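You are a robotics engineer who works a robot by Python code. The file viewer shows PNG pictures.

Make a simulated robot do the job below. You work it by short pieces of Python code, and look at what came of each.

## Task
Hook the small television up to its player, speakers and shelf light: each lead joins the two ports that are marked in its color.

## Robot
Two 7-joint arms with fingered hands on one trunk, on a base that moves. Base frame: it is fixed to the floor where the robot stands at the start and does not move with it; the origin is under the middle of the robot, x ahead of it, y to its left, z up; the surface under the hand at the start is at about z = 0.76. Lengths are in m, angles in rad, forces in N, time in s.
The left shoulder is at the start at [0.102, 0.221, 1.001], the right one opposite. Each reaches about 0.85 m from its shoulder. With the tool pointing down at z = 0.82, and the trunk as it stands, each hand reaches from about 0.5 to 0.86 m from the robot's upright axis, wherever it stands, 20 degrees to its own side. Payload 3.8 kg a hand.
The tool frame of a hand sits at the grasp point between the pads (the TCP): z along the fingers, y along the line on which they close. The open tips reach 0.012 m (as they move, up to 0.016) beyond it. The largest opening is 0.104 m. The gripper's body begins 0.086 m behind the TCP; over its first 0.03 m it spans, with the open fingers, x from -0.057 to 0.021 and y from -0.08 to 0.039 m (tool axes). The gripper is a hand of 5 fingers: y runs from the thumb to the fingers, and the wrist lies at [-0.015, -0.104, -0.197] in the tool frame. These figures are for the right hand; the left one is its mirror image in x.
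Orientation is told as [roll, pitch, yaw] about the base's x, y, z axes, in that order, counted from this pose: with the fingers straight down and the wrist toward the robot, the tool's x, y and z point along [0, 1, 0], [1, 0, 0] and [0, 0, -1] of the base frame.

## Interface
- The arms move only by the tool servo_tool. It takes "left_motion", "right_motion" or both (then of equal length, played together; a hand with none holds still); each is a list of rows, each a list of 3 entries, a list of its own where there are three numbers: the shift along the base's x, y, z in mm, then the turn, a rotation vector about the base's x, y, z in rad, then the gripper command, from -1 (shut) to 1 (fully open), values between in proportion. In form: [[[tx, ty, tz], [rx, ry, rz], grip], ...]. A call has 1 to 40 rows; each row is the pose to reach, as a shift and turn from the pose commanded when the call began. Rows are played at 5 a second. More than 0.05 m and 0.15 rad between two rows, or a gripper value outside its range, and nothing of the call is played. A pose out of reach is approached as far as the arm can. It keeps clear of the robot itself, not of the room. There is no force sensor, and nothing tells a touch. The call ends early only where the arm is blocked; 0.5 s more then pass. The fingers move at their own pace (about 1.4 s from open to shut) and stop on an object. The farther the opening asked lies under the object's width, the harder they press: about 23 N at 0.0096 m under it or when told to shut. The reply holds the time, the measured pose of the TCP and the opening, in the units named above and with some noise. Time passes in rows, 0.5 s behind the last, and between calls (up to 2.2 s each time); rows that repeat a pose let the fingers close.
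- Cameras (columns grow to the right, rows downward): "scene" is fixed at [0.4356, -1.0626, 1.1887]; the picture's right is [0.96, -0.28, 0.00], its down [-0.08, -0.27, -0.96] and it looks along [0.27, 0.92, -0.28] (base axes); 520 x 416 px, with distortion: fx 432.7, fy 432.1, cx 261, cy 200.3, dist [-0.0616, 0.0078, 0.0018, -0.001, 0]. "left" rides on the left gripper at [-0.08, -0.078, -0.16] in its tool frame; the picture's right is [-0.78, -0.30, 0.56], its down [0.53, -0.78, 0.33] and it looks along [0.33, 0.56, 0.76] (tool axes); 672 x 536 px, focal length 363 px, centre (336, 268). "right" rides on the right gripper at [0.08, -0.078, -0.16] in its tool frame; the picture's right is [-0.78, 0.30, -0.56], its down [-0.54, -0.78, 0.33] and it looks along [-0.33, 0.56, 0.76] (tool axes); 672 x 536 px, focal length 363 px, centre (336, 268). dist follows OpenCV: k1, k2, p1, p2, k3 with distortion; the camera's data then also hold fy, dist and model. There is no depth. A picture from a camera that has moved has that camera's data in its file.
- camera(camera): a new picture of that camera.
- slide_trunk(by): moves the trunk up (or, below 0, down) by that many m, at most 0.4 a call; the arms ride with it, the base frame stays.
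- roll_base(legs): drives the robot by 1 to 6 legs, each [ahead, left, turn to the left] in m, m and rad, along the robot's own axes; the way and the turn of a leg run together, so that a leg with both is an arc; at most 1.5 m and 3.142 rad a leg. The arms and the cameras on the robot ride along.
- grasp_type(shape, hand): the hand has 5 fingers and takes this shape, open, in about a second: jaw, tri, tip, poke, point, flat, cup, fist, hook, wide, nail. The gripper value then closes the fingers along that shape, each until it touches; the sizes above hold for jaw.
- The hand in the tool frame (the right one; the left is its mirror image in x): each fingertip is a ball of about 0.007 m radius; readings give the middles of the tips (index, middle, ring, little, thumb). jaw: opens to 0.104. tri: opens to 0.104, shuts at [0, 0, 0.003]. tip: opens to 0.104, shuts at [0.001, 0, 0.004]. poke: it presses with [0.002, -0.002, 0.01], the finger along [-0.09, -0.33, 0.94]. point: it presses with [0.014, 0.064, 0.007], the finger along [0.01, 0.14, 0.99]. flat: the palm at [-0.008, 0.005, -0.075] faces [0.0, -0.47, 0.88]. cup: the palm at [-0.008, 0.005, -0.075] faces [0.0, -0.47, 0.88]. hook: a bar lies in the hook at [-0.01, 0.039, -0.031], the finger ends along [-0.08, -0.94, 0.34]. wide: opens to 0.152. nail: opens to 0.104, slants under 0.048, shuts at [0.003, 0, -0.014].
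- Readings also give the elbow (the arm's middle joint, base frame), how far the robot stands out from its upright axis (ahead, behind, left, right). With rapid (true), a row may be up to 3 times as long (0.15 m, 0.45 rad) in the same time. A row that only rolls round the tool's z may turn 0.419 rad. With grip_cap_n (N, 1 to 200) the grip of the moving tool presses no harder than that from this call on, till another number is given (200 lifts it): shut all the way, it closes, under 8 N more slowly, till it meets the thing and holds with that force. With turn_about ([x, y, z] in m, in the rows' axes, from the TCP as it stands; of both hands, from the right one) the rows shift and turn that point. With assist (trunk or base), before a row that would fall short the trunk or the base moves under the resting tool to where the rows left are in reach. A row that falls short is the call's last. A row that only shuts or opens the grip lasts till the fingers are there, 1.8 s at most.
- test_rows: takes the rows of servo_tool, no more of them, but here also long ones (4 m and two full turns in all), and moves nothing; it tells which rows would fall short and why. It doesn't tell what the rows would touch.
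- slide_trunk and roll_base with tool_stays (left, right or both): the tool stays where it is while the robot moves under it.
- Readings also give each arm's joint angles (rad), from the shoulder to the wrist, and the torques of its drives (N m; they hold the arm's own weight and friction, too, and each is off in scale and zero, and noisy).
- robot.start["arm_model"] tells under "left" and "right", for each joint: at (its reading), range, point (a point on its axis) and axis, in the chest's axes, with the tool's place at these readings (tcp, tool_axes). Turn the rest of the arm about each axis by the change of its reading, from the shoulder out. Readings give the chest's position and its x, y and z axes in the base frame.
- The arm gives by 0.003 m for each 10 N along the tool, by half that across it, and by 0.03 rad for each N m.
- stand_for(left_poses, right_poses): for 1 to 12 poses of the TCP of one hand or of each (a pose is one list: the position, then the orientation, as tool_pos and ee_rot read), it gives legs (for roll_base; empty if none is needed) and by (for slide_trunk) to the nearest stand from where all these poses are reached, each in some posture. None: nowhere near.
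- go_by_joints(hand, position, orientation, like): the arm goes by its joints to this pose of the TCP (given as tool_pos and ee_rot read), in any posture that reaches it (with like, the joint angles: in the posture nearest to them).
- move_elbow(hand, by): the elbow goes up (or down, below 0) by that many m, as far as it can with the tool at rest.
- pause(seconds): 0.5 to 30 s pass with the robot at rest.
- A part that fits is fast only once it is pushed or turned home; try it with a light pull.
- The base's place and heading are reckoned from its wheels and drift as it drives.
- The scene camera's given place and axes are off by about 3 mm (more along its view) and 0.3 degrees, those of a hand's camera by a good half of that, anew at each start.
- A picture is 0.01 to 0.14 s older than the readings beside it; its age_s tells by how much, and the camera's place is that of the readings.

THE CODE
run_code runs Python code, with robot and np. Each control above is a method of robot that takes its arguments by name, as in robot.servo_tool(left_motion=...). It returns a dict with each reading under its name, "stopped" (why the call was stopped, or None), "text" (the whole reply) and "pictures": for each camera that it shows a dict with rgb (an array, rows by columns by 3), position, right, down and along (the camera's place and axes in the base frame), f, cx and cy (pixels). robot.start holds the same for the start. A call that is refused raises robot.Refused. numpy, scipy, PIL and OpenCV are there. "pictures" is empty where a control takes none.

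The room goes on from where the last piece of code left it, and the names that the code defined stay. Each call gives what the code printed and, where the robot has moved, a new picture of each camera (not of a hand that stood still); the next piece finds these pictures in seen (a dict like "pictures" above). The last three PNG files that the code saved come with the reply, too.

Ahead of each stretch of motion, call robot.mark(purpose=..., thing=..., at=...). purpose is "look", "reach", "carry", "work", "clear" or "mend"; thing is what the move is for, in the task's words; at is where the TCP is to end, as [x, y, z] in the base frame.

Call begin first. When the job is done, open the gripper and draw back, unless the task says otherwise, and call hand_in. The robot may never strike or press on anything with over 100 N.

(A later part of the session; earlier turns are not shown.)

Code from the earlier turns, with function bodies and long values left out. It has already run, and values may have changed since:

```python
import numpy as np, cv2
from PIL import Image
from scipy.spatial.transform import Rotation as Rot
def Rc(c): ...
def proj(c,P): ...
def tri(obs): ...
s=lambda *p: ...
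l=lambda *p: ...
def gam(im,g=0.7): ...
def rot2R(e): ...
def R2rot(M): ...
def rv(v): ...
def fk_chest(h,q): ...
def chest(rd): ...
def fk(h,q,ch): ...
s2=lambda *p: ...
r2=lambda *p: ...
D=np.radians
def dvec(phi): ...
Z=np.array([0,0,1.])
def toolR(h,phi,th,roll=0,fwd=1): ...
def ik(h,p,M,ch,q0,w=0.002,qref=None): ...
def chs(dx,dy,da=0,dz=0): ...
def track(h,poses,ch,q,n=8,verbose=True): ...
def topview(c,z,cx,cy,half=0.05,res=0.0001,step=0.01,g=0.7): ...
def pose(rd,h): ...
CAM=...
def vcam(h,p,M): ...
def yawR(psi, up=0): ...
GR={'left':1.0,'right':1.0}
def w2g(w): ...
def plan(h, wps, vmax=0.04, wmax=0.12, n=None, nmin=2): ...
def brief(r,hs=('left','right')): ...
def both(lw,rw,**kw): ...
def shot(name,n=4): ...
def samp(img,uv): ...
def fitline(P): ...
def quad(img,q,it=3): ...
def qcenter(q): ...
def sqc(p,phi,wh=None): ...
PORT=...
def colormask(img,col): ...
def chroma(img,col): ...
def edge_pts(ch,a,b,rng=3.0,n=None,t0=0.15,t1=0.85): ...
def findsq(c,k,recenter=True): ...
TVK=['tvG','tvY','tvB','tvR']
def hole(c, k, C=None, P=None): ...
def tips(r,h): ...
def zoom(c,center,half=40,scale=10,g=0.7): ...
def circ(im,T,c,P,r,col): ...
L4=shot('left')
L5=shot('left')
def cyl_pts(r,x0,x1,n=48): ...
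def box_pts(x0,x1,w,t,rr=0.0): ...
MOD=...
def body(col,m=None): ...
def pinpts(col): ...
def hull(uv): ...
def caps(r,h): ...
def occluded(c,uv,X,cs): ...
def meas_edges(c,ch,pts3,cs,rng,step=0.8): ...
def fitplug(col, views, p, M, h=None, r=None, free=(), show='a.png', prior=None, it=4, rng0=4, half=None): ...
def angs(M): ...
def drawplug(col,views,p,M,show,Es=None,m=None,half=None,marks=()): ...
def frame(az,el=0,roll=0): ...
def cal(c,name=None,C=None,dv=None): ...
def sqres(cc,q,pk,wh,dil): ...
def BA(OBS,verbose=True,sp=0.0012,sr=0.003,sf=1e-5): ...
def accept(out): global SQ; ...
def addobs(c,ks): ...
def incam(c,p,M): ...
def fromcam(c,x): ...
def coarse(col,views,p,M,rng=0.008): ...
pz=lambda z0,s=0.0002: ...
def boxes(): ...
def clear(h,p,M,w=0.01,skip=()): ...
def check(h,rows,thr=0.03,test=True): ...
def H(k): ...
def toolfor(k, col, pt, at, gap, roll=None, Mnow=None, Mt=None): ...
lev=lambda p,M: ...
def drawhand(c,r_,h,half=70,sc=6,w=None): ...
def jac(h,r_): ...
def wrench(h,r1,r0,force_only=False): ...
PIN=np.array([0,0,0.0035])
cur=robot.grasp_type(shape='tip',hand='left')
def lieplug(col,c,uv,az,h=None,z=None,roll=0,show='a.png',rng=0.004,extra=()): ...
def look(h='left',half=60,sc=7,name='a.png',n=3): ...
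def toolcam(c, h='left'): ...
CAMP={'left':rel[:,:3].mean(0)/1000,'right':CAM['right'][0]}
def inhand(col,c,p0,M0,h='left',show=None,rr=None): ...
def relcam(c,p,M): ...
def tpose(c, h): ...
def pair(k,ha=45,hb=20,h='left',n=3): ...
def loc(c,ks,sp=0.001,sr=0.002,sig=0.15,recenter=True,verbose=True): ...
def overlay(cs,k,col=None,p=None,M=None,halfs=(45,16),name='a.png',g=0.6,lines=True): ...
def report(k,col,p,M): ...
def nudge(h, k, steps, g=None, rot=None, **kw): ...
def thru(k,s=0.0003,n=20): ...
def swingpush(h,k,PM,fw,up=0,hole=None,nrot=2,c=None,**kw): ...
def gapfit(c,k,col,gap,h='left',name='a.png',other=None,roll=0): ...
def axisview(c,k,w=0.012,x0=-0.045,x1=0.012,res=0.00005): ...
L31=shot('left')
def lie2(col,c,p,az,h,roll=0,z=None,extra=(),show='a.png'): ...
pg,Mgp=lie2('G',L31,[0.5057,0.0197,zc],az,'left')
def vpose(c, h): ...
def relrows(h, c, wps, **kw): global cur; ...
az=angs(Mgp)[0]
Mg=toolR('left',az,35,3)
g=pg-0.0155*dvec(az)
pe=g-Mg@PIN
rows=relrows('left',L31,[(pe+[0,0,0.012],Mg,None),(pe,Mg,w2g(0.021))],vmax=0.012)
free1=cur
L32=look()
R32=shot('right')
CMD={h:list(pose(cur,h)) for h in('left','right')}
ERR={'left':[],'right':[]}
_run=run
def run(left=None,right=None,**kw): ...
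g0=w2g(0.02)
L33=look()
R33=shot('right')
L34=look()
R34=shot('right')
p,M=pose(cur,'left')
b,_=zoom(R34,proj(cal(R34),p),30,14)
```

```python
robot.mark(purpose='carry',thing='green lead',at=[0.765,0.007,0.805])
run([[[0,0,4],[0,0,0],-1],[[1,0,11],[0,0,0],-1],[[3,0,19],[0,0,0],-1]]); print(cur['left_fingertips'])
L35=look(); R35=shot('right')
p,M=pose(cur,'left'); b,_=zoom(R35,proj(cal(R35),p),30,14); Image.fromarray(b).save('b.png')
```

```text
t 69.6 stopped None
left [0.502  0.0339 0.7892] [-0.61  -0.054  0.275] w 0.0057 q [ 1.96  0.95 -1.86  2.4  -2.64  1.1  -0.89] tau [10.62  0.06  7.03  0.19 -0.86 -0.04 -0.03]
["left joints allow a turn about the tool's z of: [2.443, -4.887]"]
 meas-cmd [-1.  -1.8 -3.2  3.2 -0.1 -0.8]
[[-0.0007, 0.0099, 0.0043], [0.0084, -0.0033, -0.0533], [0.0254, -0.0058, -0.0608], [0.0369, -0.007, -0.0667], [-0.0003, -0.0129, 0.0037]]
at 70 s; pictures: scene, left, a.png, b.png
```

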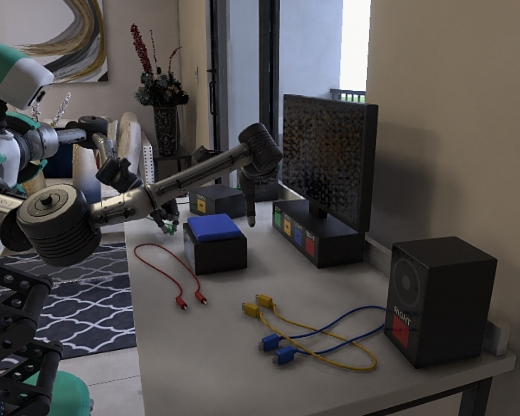

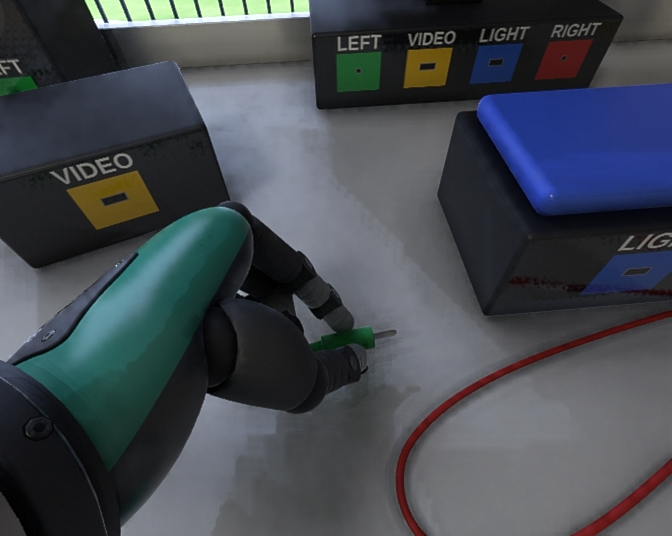

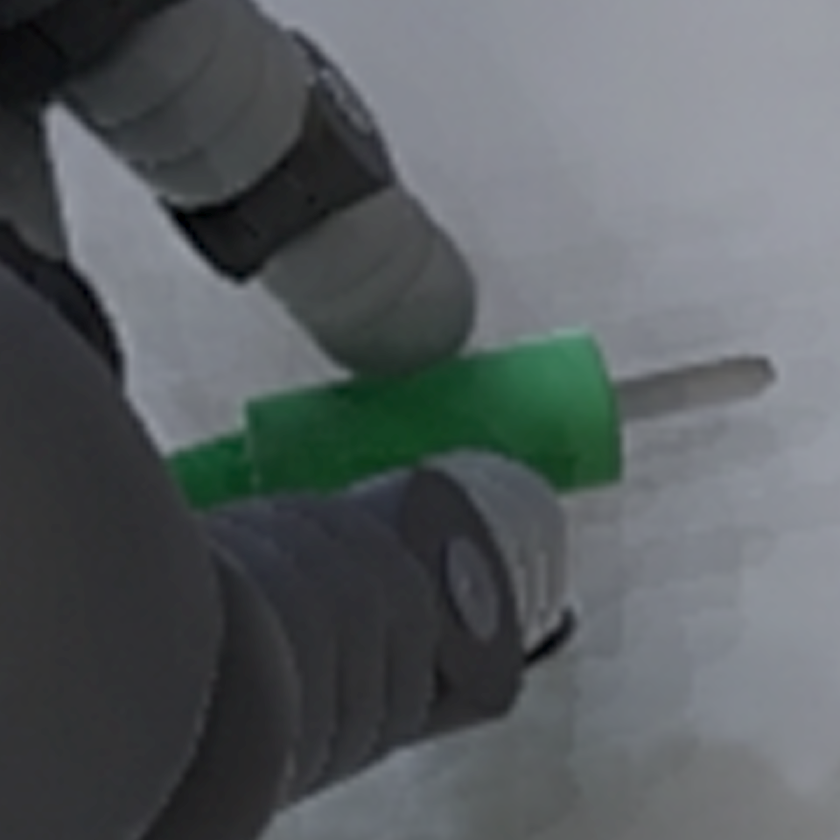

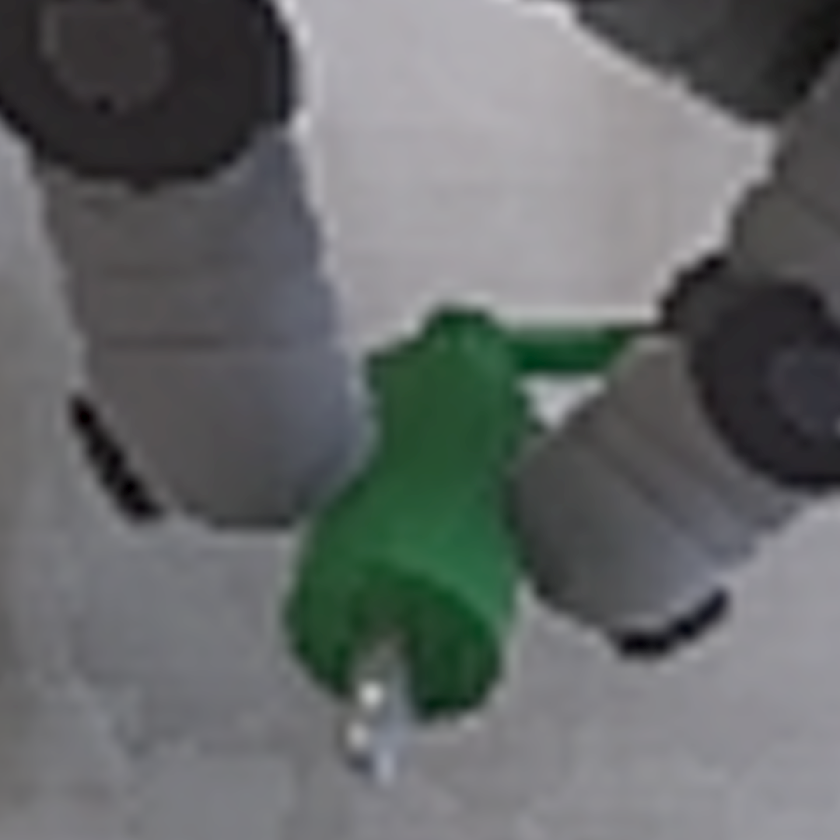

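```python
cl=loc(L35,TVK,verbose=False); cr=loc(R35,['tvY'],verbose=False)
p,M=vpose(L35,'left'); M_=frame(-79,0); p_=coarse('G',[cl,cr],p+M@PIN+0.016*M_[:,0]-[0,0,0.003],M_,0.004)
pp,PM=fitplug('G',[cl,cr],p_,M_,'left',cur,show='a.png',prior=lambda p,M:np.r_[[M[2,0]/0.03]*4])
pt,at=(pp-p)@M,PM[:,0]@M; print(pt,at)
pe,Me=toolfor('tvG','G',pt,at,0.009,Mnow=toolR('left',2.6,35,-20)); print(pe,R2rot(Me))
rows=relrows('left',L35,[([0.56,0.035,0.815],toolR('left',-45,35,-5),None),([0.66,0.02,0.82],toolR('left',-5,35,-17),None),(pe,Me,None)],vmax=0.035,wmax=0.135); check('left',rows)
```

```text
plug [0.5054 0.0186 0.7834] az -79.4 el -0.2 roll 0.0 n [68, 35] med res 0.10 px sd mm [0.13 0.08 0.24] deg [0.9 0.8 0.5] {}
[-0.01   -0.003   0.0153] [-0.8158 -0.0885  0.5715]
[0.7536 0.0097 0.8057] [-0.5789  0.3477  1.711 ]
15 rows; clearance {'table': (0.0197, 'part', 0, 'row', 0)}
['every row is in reach']
at 70 s; pictures: scene, a.png
```

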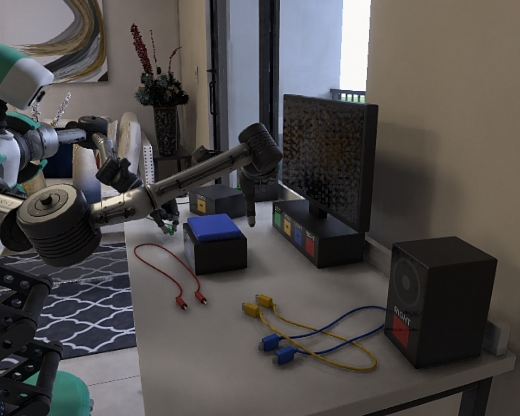

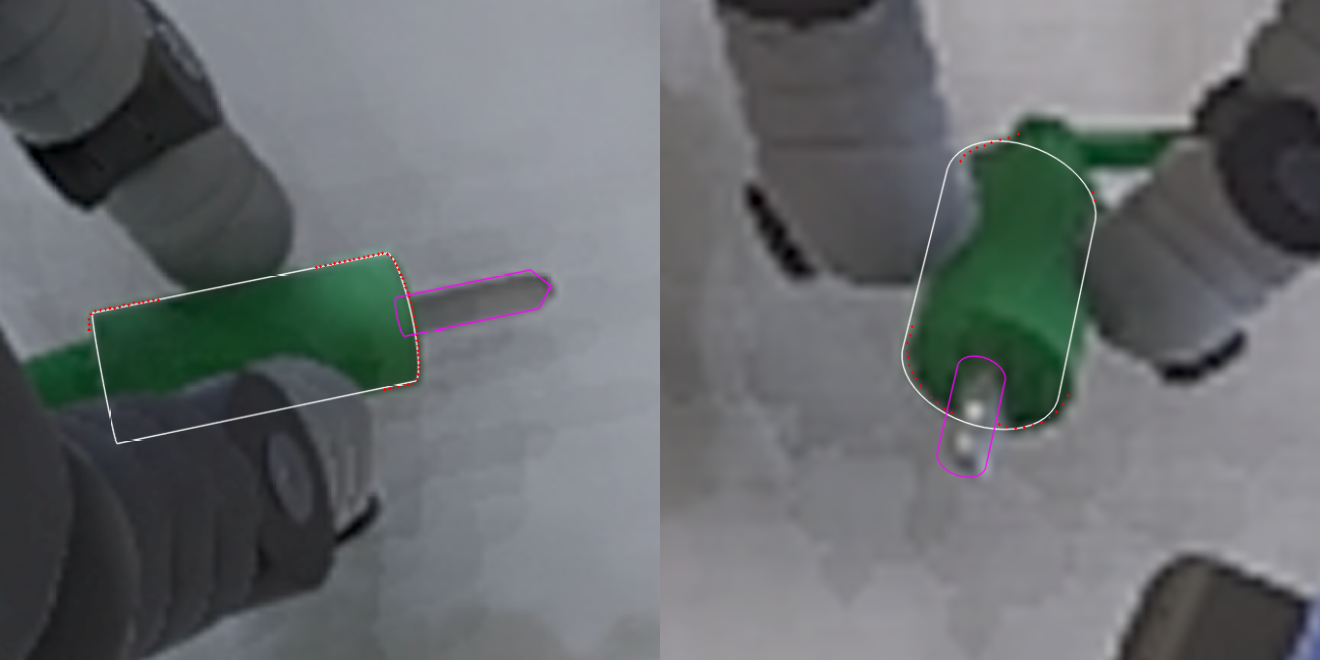

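```python
run(rows); print(cur['left_fingertips'])
L36,R36=pair('tvG',55,28)
```

```text
t 73.0 stopped None
left [0.7524 0.0104 0.8034] [-0.572  0.344  1.712] w 0.0057 q [ 1.87 -0.11 -1.56  0.68 -2.18  1.57 -0.35] tau [17.51 -0.35  4.04 -0.08 -0.82  0.05  0.1 ]
["left joints allow a turn about the tool's z of: [1.745, -0.175]"]
 meas-cmd [-0.9  0.6 -4.4  4.9  7.2 -3.3]
[[-0.0007, 0.0099, 0.0043], [0.0084, -0.0033, -0.0533], [0.0253, -0.0061, -0.062], [0.0369, -0.007, -0.0667], [-0.0026, -0.0117, 0.0032]]
at 73 s; pictures: scene, left, c.png
```

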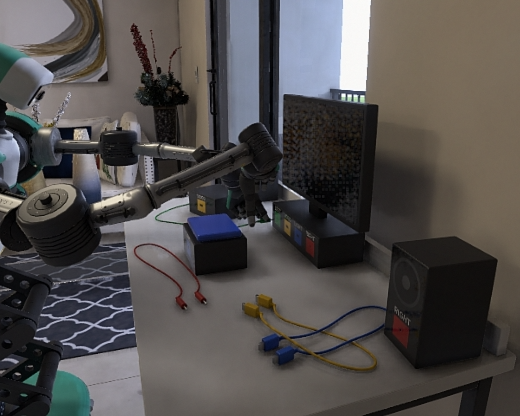

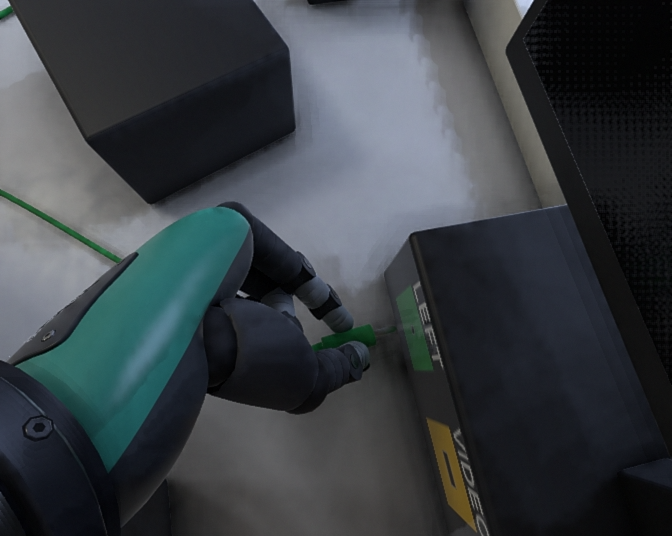

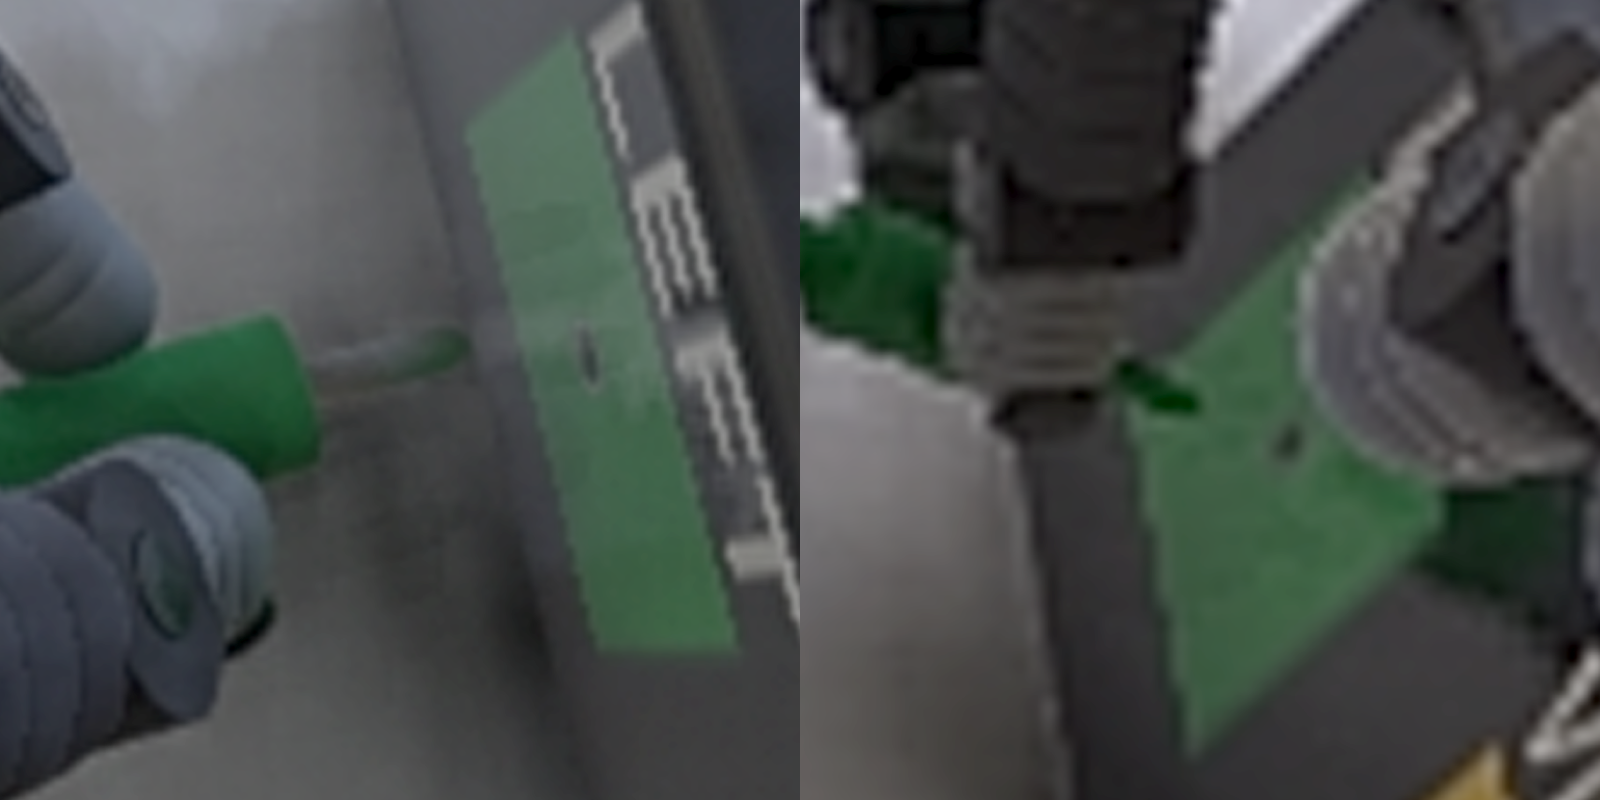

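```python
cl=loc(L36,['tvG','tvY']); cr=loc(R36,['tvY','player'])
p,M=vpose(L36,'left'); a_=M@at; M_=frame(*angs(np.c_[a_,a_,a_])[:2]); p_=coarse('G',[cl],p+M@pt,M_,0.002); z0=p_[2]
pp,PM=fitplug('G',[cl],p_,M_,'left',cur,show=None,prior=lambda p,M:np.r_[[M[2,0]/0.05]*2,[(p[2]-z0)/0.002]*1])
report('tvG','G',pp,PM); overlay([cl,cr],'tvG','G',pp,PM,halfs=(50,26))
```

```text
left dv [-0.   0.6 -0.5 -1.   0.5  0.3] res [-0.17 -0.29 -0.01 -0.1  -0.07 -0.34  0.01 -0.26  0.06  0.09 -0.05 -0.04  0.12  0.1   0.03 -0.04] e [np.float64(0.04), np.float64(0.03)]
right dv [ 0.2 -0.3 -0.5 -0.9  1.  -0.5] res [-0.05  0.   -0.11  0.05 -0.1   0.02 -0.07 -0.02 -0.07 -0.08 -0.06 -0.06 -0.12 -0.11 -0.13 -0.12] e [np.float64(0.1), np.float64(0.02)]
plug [0.771  0.0092 0.7966] az 7.7 el -5.3 roll 0.3 n [54] med res 0.04 px sd mm [0.42 0.18 1.9 ] deg [0.9 2.8 1. ] {}
tip: gap 8.85 left 3.63 up -4.51 mm; yaw 5.0 pitch -5.3 roll 0.3
at 73 s; pictures: a.png
```

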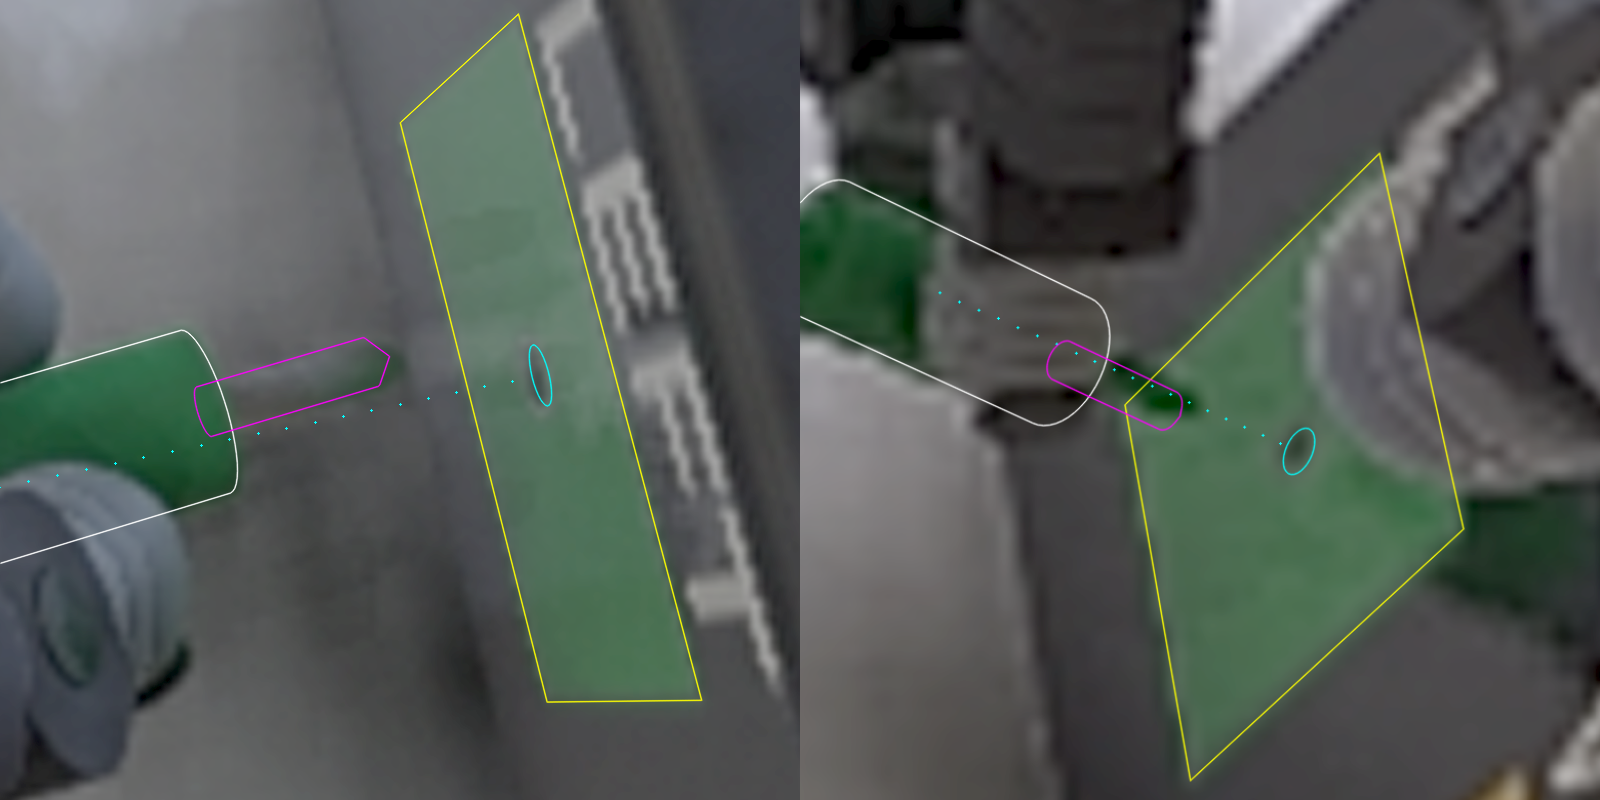

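```python
def ovpx(c,k,hh,xy,panel):
    cen=proj(c,H(k)-0.010*dvec(PORT[k][1])); x0=np.round(cen-hh); xy=np.array(xy,float)-[800*panel,0]
    return (xy+0.5)/800*2*hh-0.5+x0
def tipprior(obs,col,s=0.15,back=0.00175,n=6):
    return lambda p,M:np.concatenate([np.tile((proj(c,p+(MOD[col]['pin']-back)*M[:,0])-uv)/s,n) for c,uv in obs])
for k in 'GR': MOD[k]['pin']=0.0146; MOD[k]['L']=0.0273
obs=[(cl,ovpx(cl,'tvG',50,(379,368),0)),(cr,ovpx(cr,'tvG',26,(1178,400),1))]
X,res=tri(obs); print(res,(X-H('tvG'))@np.c_[dvec(2.63),dvec(92.63),Z]*1000)
pp,PM=fitplug('G',[cl,cr],pp+[0,0,0.001],frame(6,-1),'left',cur,show='b.png',prior=tipprior(obs,'G'))
report('tvG','G',pp,PM); overlay([cl,cr],'tvG','G',pp,PM,halfs=(50,34))
```

```text
[array([-0.4, -0.1]), array([0.1, 0.1])] [-10.4169   2.9373  -2.5398]
plug [0.7711 0.0092 0.7973] az 8.3 el -2.8 roll 0.1 n [60, 26] med res 0.07 px sd mm [0.05 0.06 0.2 ] deg [0.9 0.4 0.4] {}
tip: gap 8.15 left 3.85 up -3.21 mm; yaw 5.7 pitch -2.8 roll 0.1
at 73 s; pictures: b.png, a.png
```

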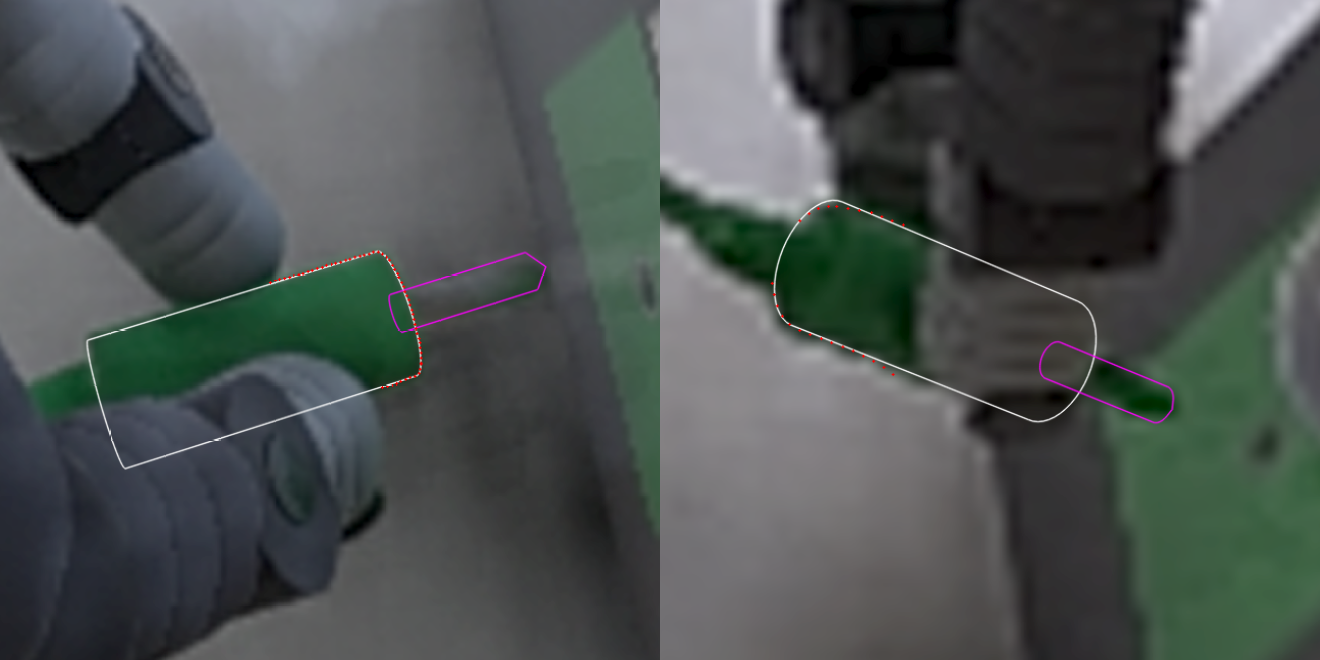

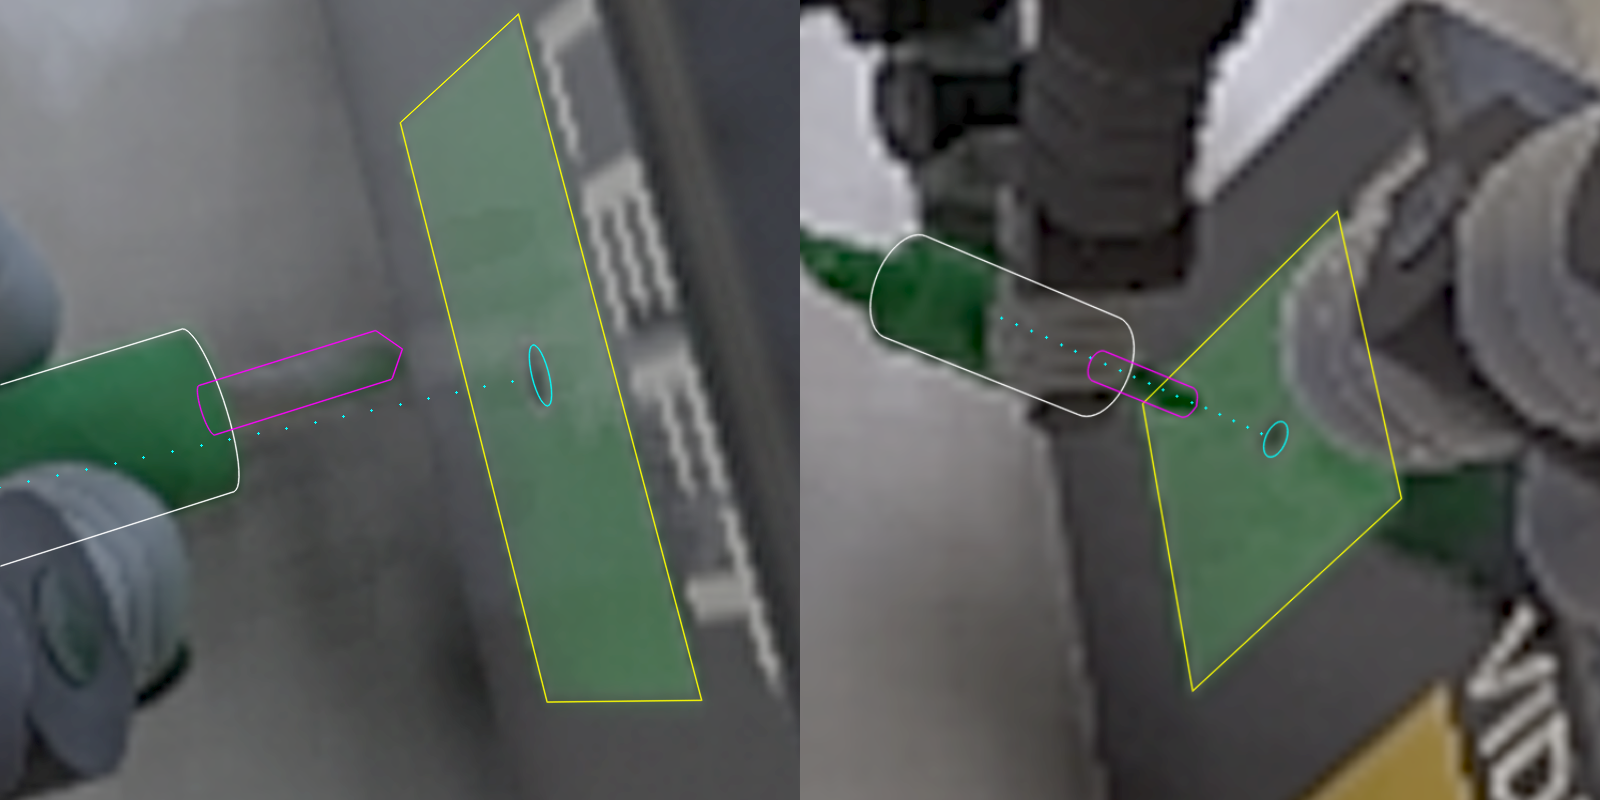

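```python
def correct(h,k,c,tip,dyaw,dpitch,fw,droll=0,n=2,extra=(),g=None,**kw):
    # tip: (gap,left,up) in mm as measured; turn about the tip by -errors, centre it and go fw mm forward
    d=dvec(PORT[k][1]); u=dvec(PORT[k][1]+90); T=H(k)+(-tip[0]*d+tip[1]*u+tip[2]*Z)/1000
    w=-D(dyaw)*Z+D(dpitch)*u-D(droll)*d; o=T-vpose(c,h)[0]; rows=[]
    for i in range(1,n+1):
        s_=min(1,i/max(1,n-0.5)); wi=w*s_; t=(o-rv(wi)@o)*1000-(tip[1]*u+tip[2]*Z)*s_+d*fw*i/n
        rows.append([[float(x) for x in t],[float(x) for x in wi],GR[h] if g is None else g])
    for f_ in extra: rows.append([[float(x) for x in t+d*(f_-fw)],rows[-1][1],rows[-1][2]])
    return run(**{h:rows},**kw)
robot.mark(purpose='work',thing='green lead into the TV',at=[0.766,0.007,0.805])
correct('left','tvG',L36,(8.6,3.1,-2.6),4,-2,5.5)
L37,R37=pair('tvG',40,20)
cl=loc(L37,['tvG','tvY'],verbose=False); cr=loc(R37,['tvY','player'],verbose=False)
overlay([cl,cr],'tvG',halfs=(36,18),g=0.5)
```

```text
t 73.9 stopped None
left [0.7593 0.0087 0.8061] [-0.612  0.351  1.635] w 0.0041 q [ 1.87 -0.05 -1.57  0.77 -2.2   1.53 -0.36] tau [17.13 -0.25  4.42  0.17 -0.84  0.09  0.08]
["left joints allow a turn about the tool's z of: [1.571, -0.349]"]
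 meas-cmd [ 0.5 -0.4 -3.2  0.6  3.7  3.2]
at 74 s; pictures: scene, left, c.png, a.png
```

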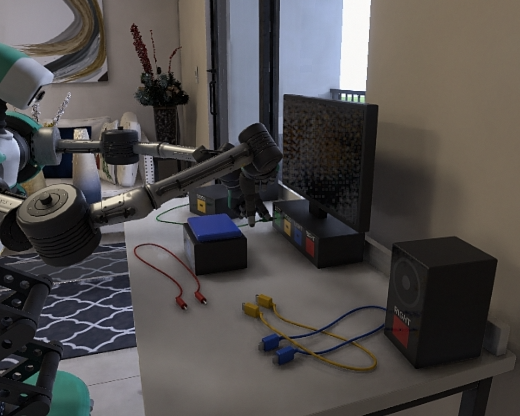

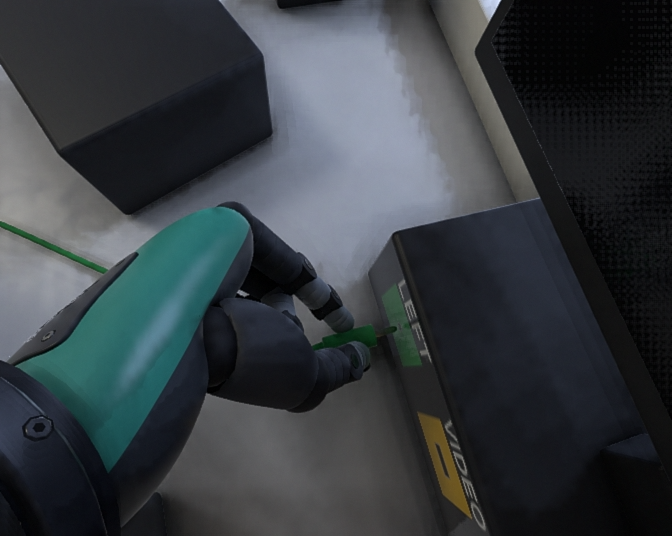

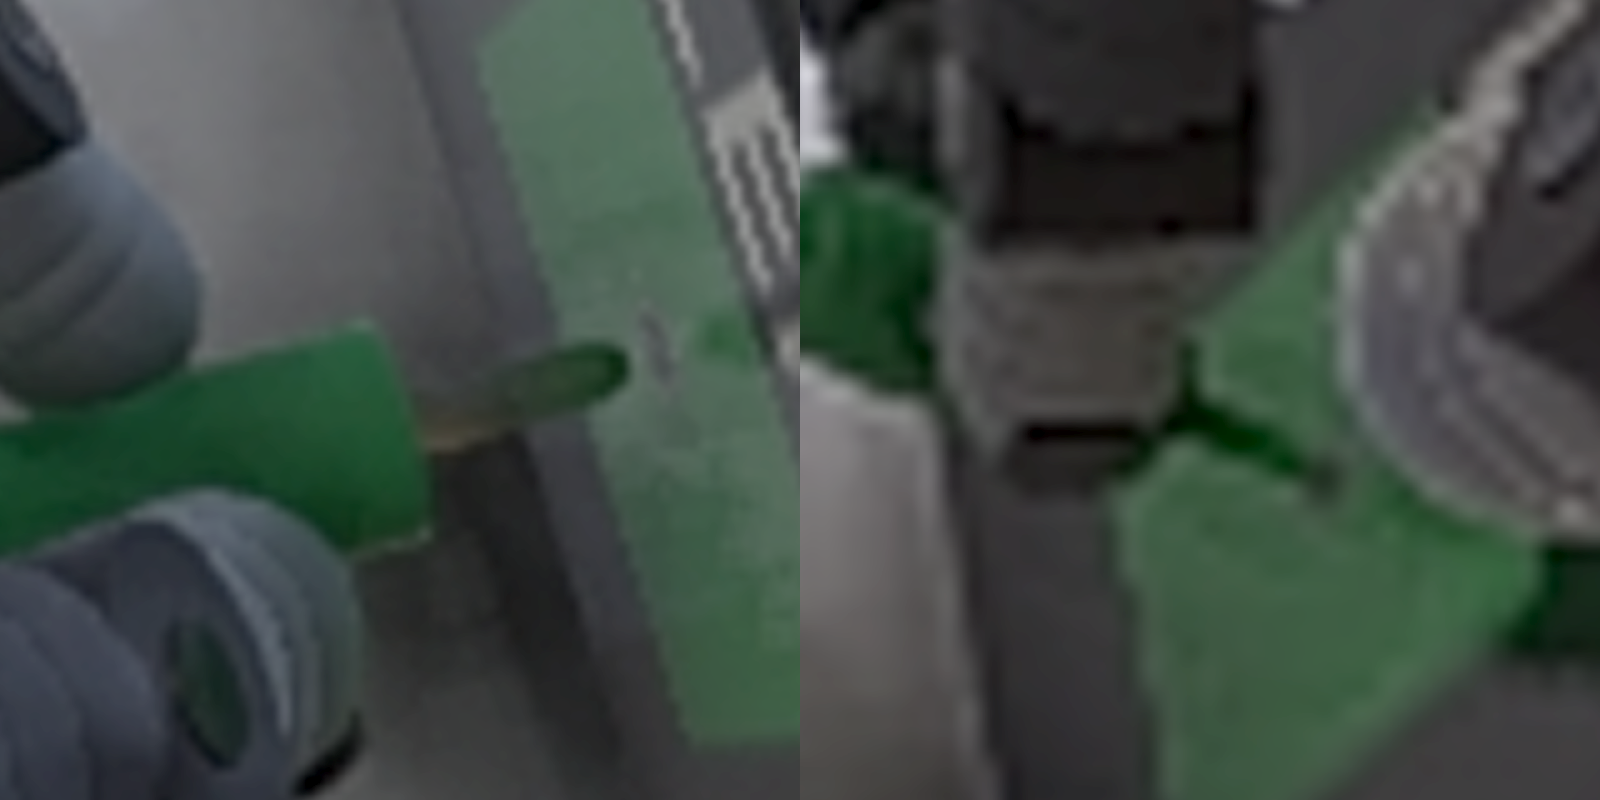

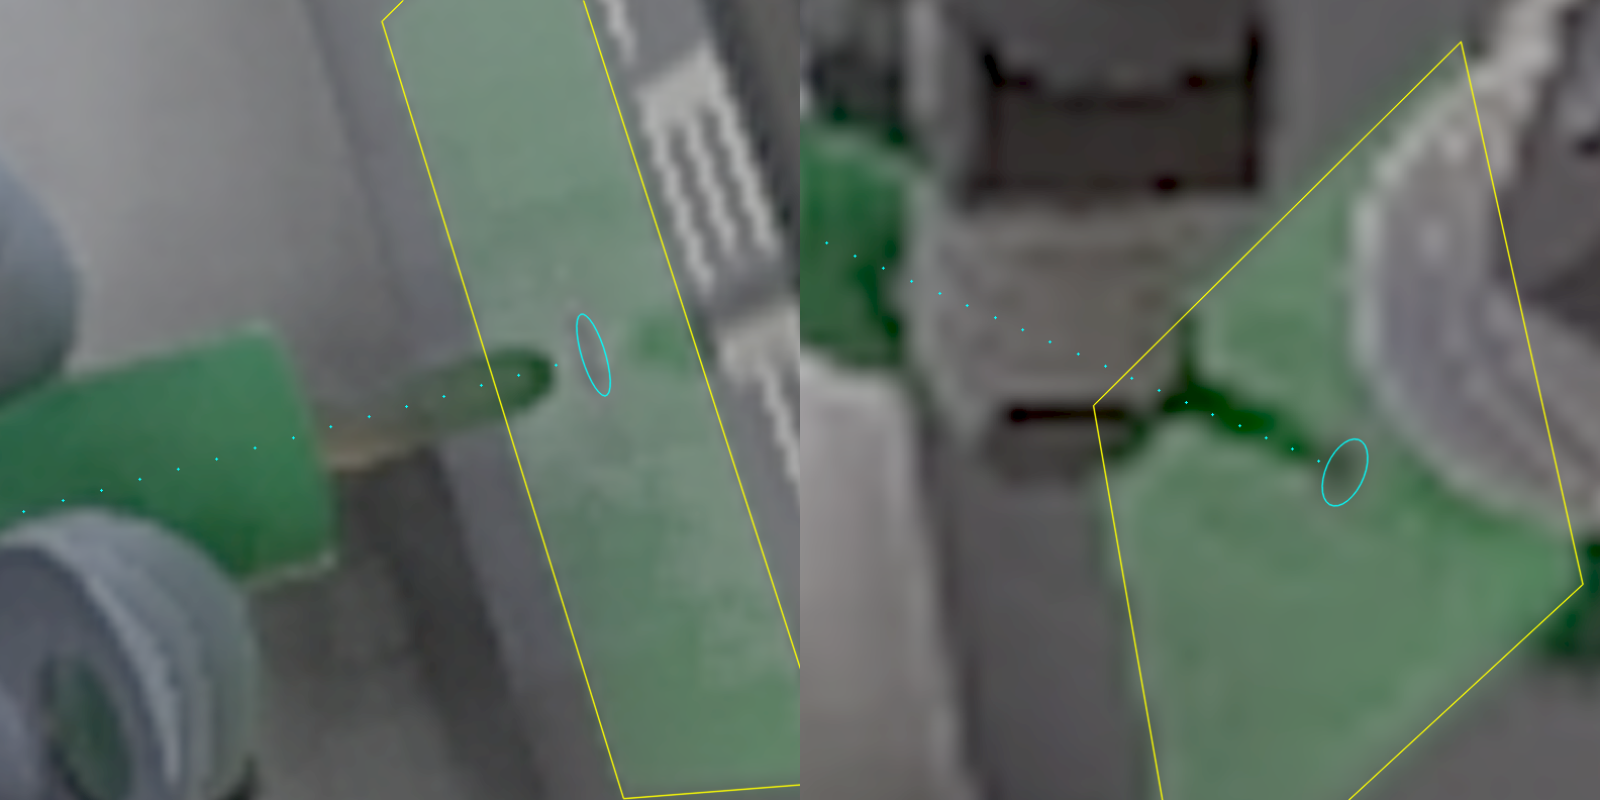

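```python
def tipfrom(k,cs,hs,pts,back=1.75):
    obs=[(c,ovpx(c,k,hh,xy,i)) for i,(c,hh,xy) in enumerate(zip(cs,hs,pts))]; X,res=tri(obs); ph=PORT[k][1]
    v=(X-H(k))@np.c_[dvec(ph),dvec(ph+90),Z]*1000; print('res',res,'gap %.2f left %.2f up %.2f'%(-v[0]-back,v[1],v[2])); return (-v[0]-back,v[1],v[2])
tp=tipfrom('tvG',[cl,cr],(36,18),[(521,382),(1290,443)])
pre=cur
correct('left','tvG',L37,tp,0,0,tp[0]-0.5,n=2,extra=(tp[0]+2,tp[0]+4.5)); print(cur['left_fingertips'],wrench('left',cur,pre,True))
L38,R38=pair('tvG',45,26)
```

```text
res [array([-0.4, -0.1]), array([0.2, 0.1])] gap 2.59 left -0.27 up 0.50
t 75.1 stopped None
left [0.7647 0.0108 0.806 ] [-0.61   0.354  1.637] w 0.0041 q [ 1.87 -0.08 -1.57  0.71 -2.2   1.51 -0.39] tau [18.21 -0.3   4.61 -0.46 -0.9  -0.22 -0.05]
["left joints allow a turn about the tool's z of: [1.571, -0.349]"]
 meas-cmd [-1.2  1.1 -2.8 -2.5  5.4  4.5]
[[-0.0007, 0.0099, 0.0043], [0.0084, -0.0033, -0.0533], [0.0245, -0.006, -0.0608], [0.0362, -0.0069, -0.067], [-0.0023, -0.0125, 0.0039]] [-1.3146  0.6328 -0.0991]
at 75 s; pictures: scene, left, c.png
```

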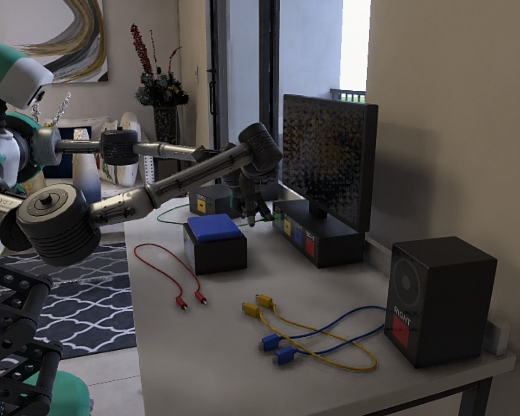

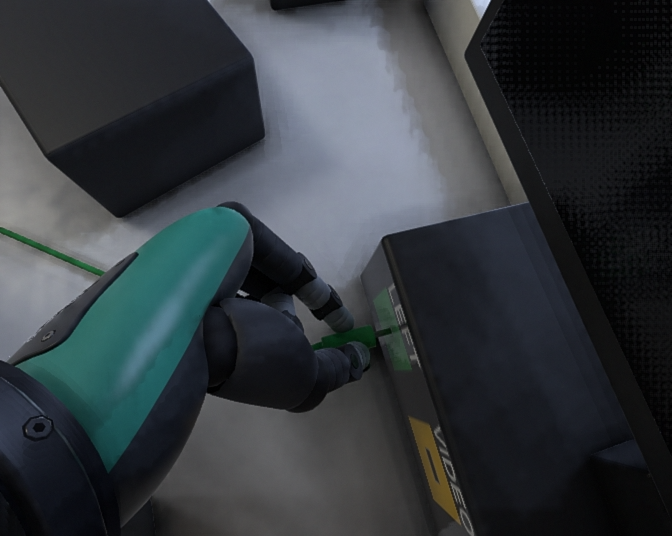

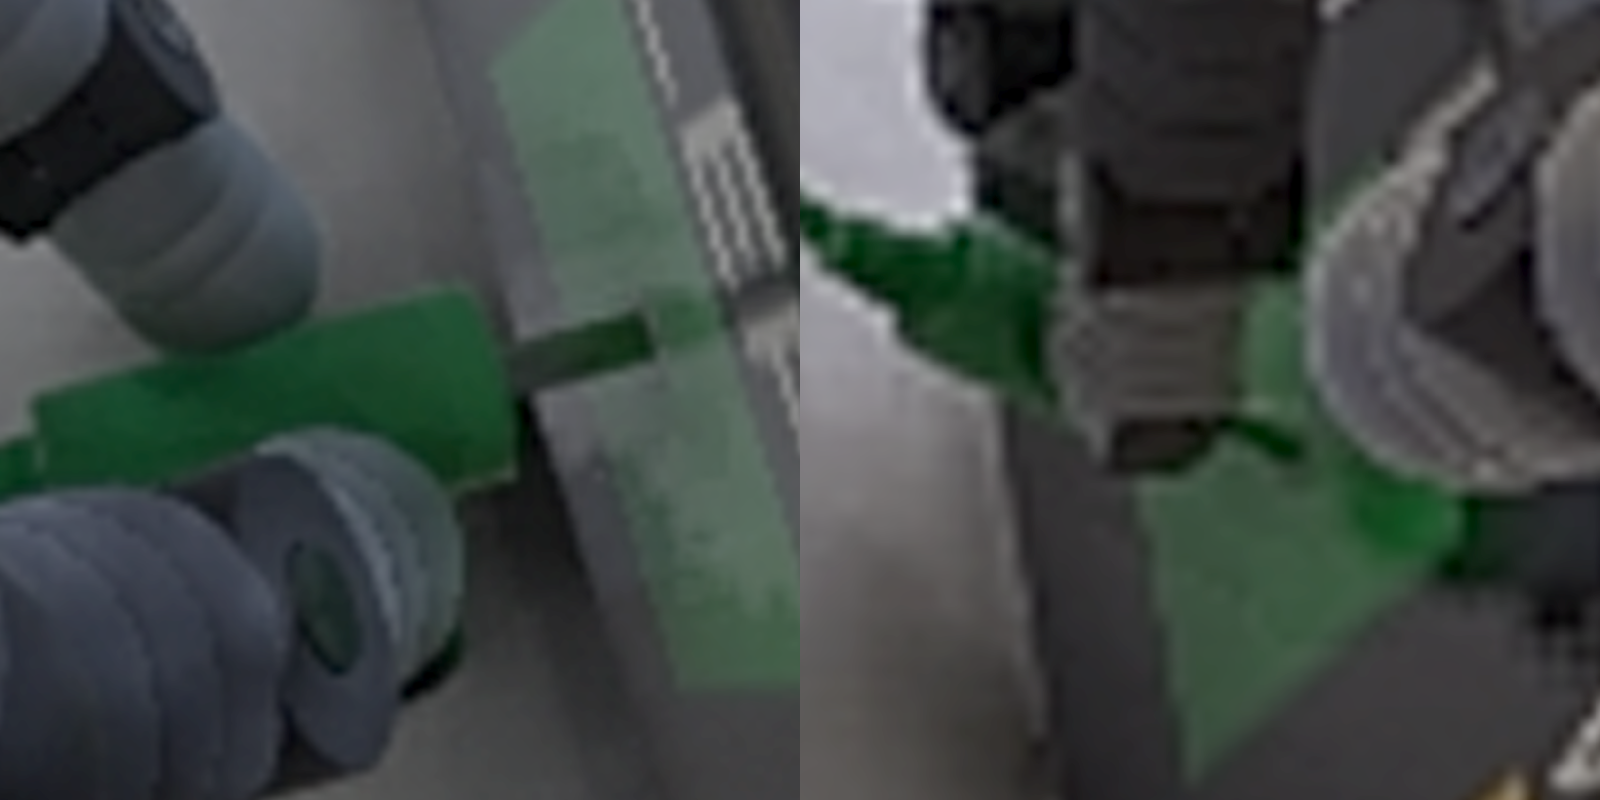

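```python
nudge('left','tvG',[(2,0,0),(4,0,0)]); print(cur['left_fingertips'],wrench('left',cur,pre,True))
L39,R39=pair('tvG',45,26)
for c in(L38,L39): loc(c,['tvG','tvY'],verbose=False)
Image.fromarray(np.vstack([axisview(cal(c),'tvG',0.011) for c in(L37,L38,L39)])).save('a.png')
```

```text
t 75.8 stopped None
left [0.7681 0.0106 0.8073] [-0.61   0.354  1.637] w 0.0036 q [ 1.87 -0.1  -1.57  0.67 -2.2   1.5  -0.41] tau [16.76 -0.73  4.54  0.04 -0.71 -0.01  0.02]
["left joints allow a turn about the tool's z of: [1.571, -0.175]"]
 meas-cmd [-1.8  0.7 -1.5 -2.5  5.4  4.5]
[[-0.0018, 0.0057, 0.0025], [0.0084, -0.0033, -0.0533], [0.0245, -0.006, -0.0608], [0.0362, -0.0069, -0.067], [-0.0019, -0.0078, 0.0031]] [-0.2626  0.5323  0.7397]
at 76 s; pictures: scene, left, c.png, a.png
```

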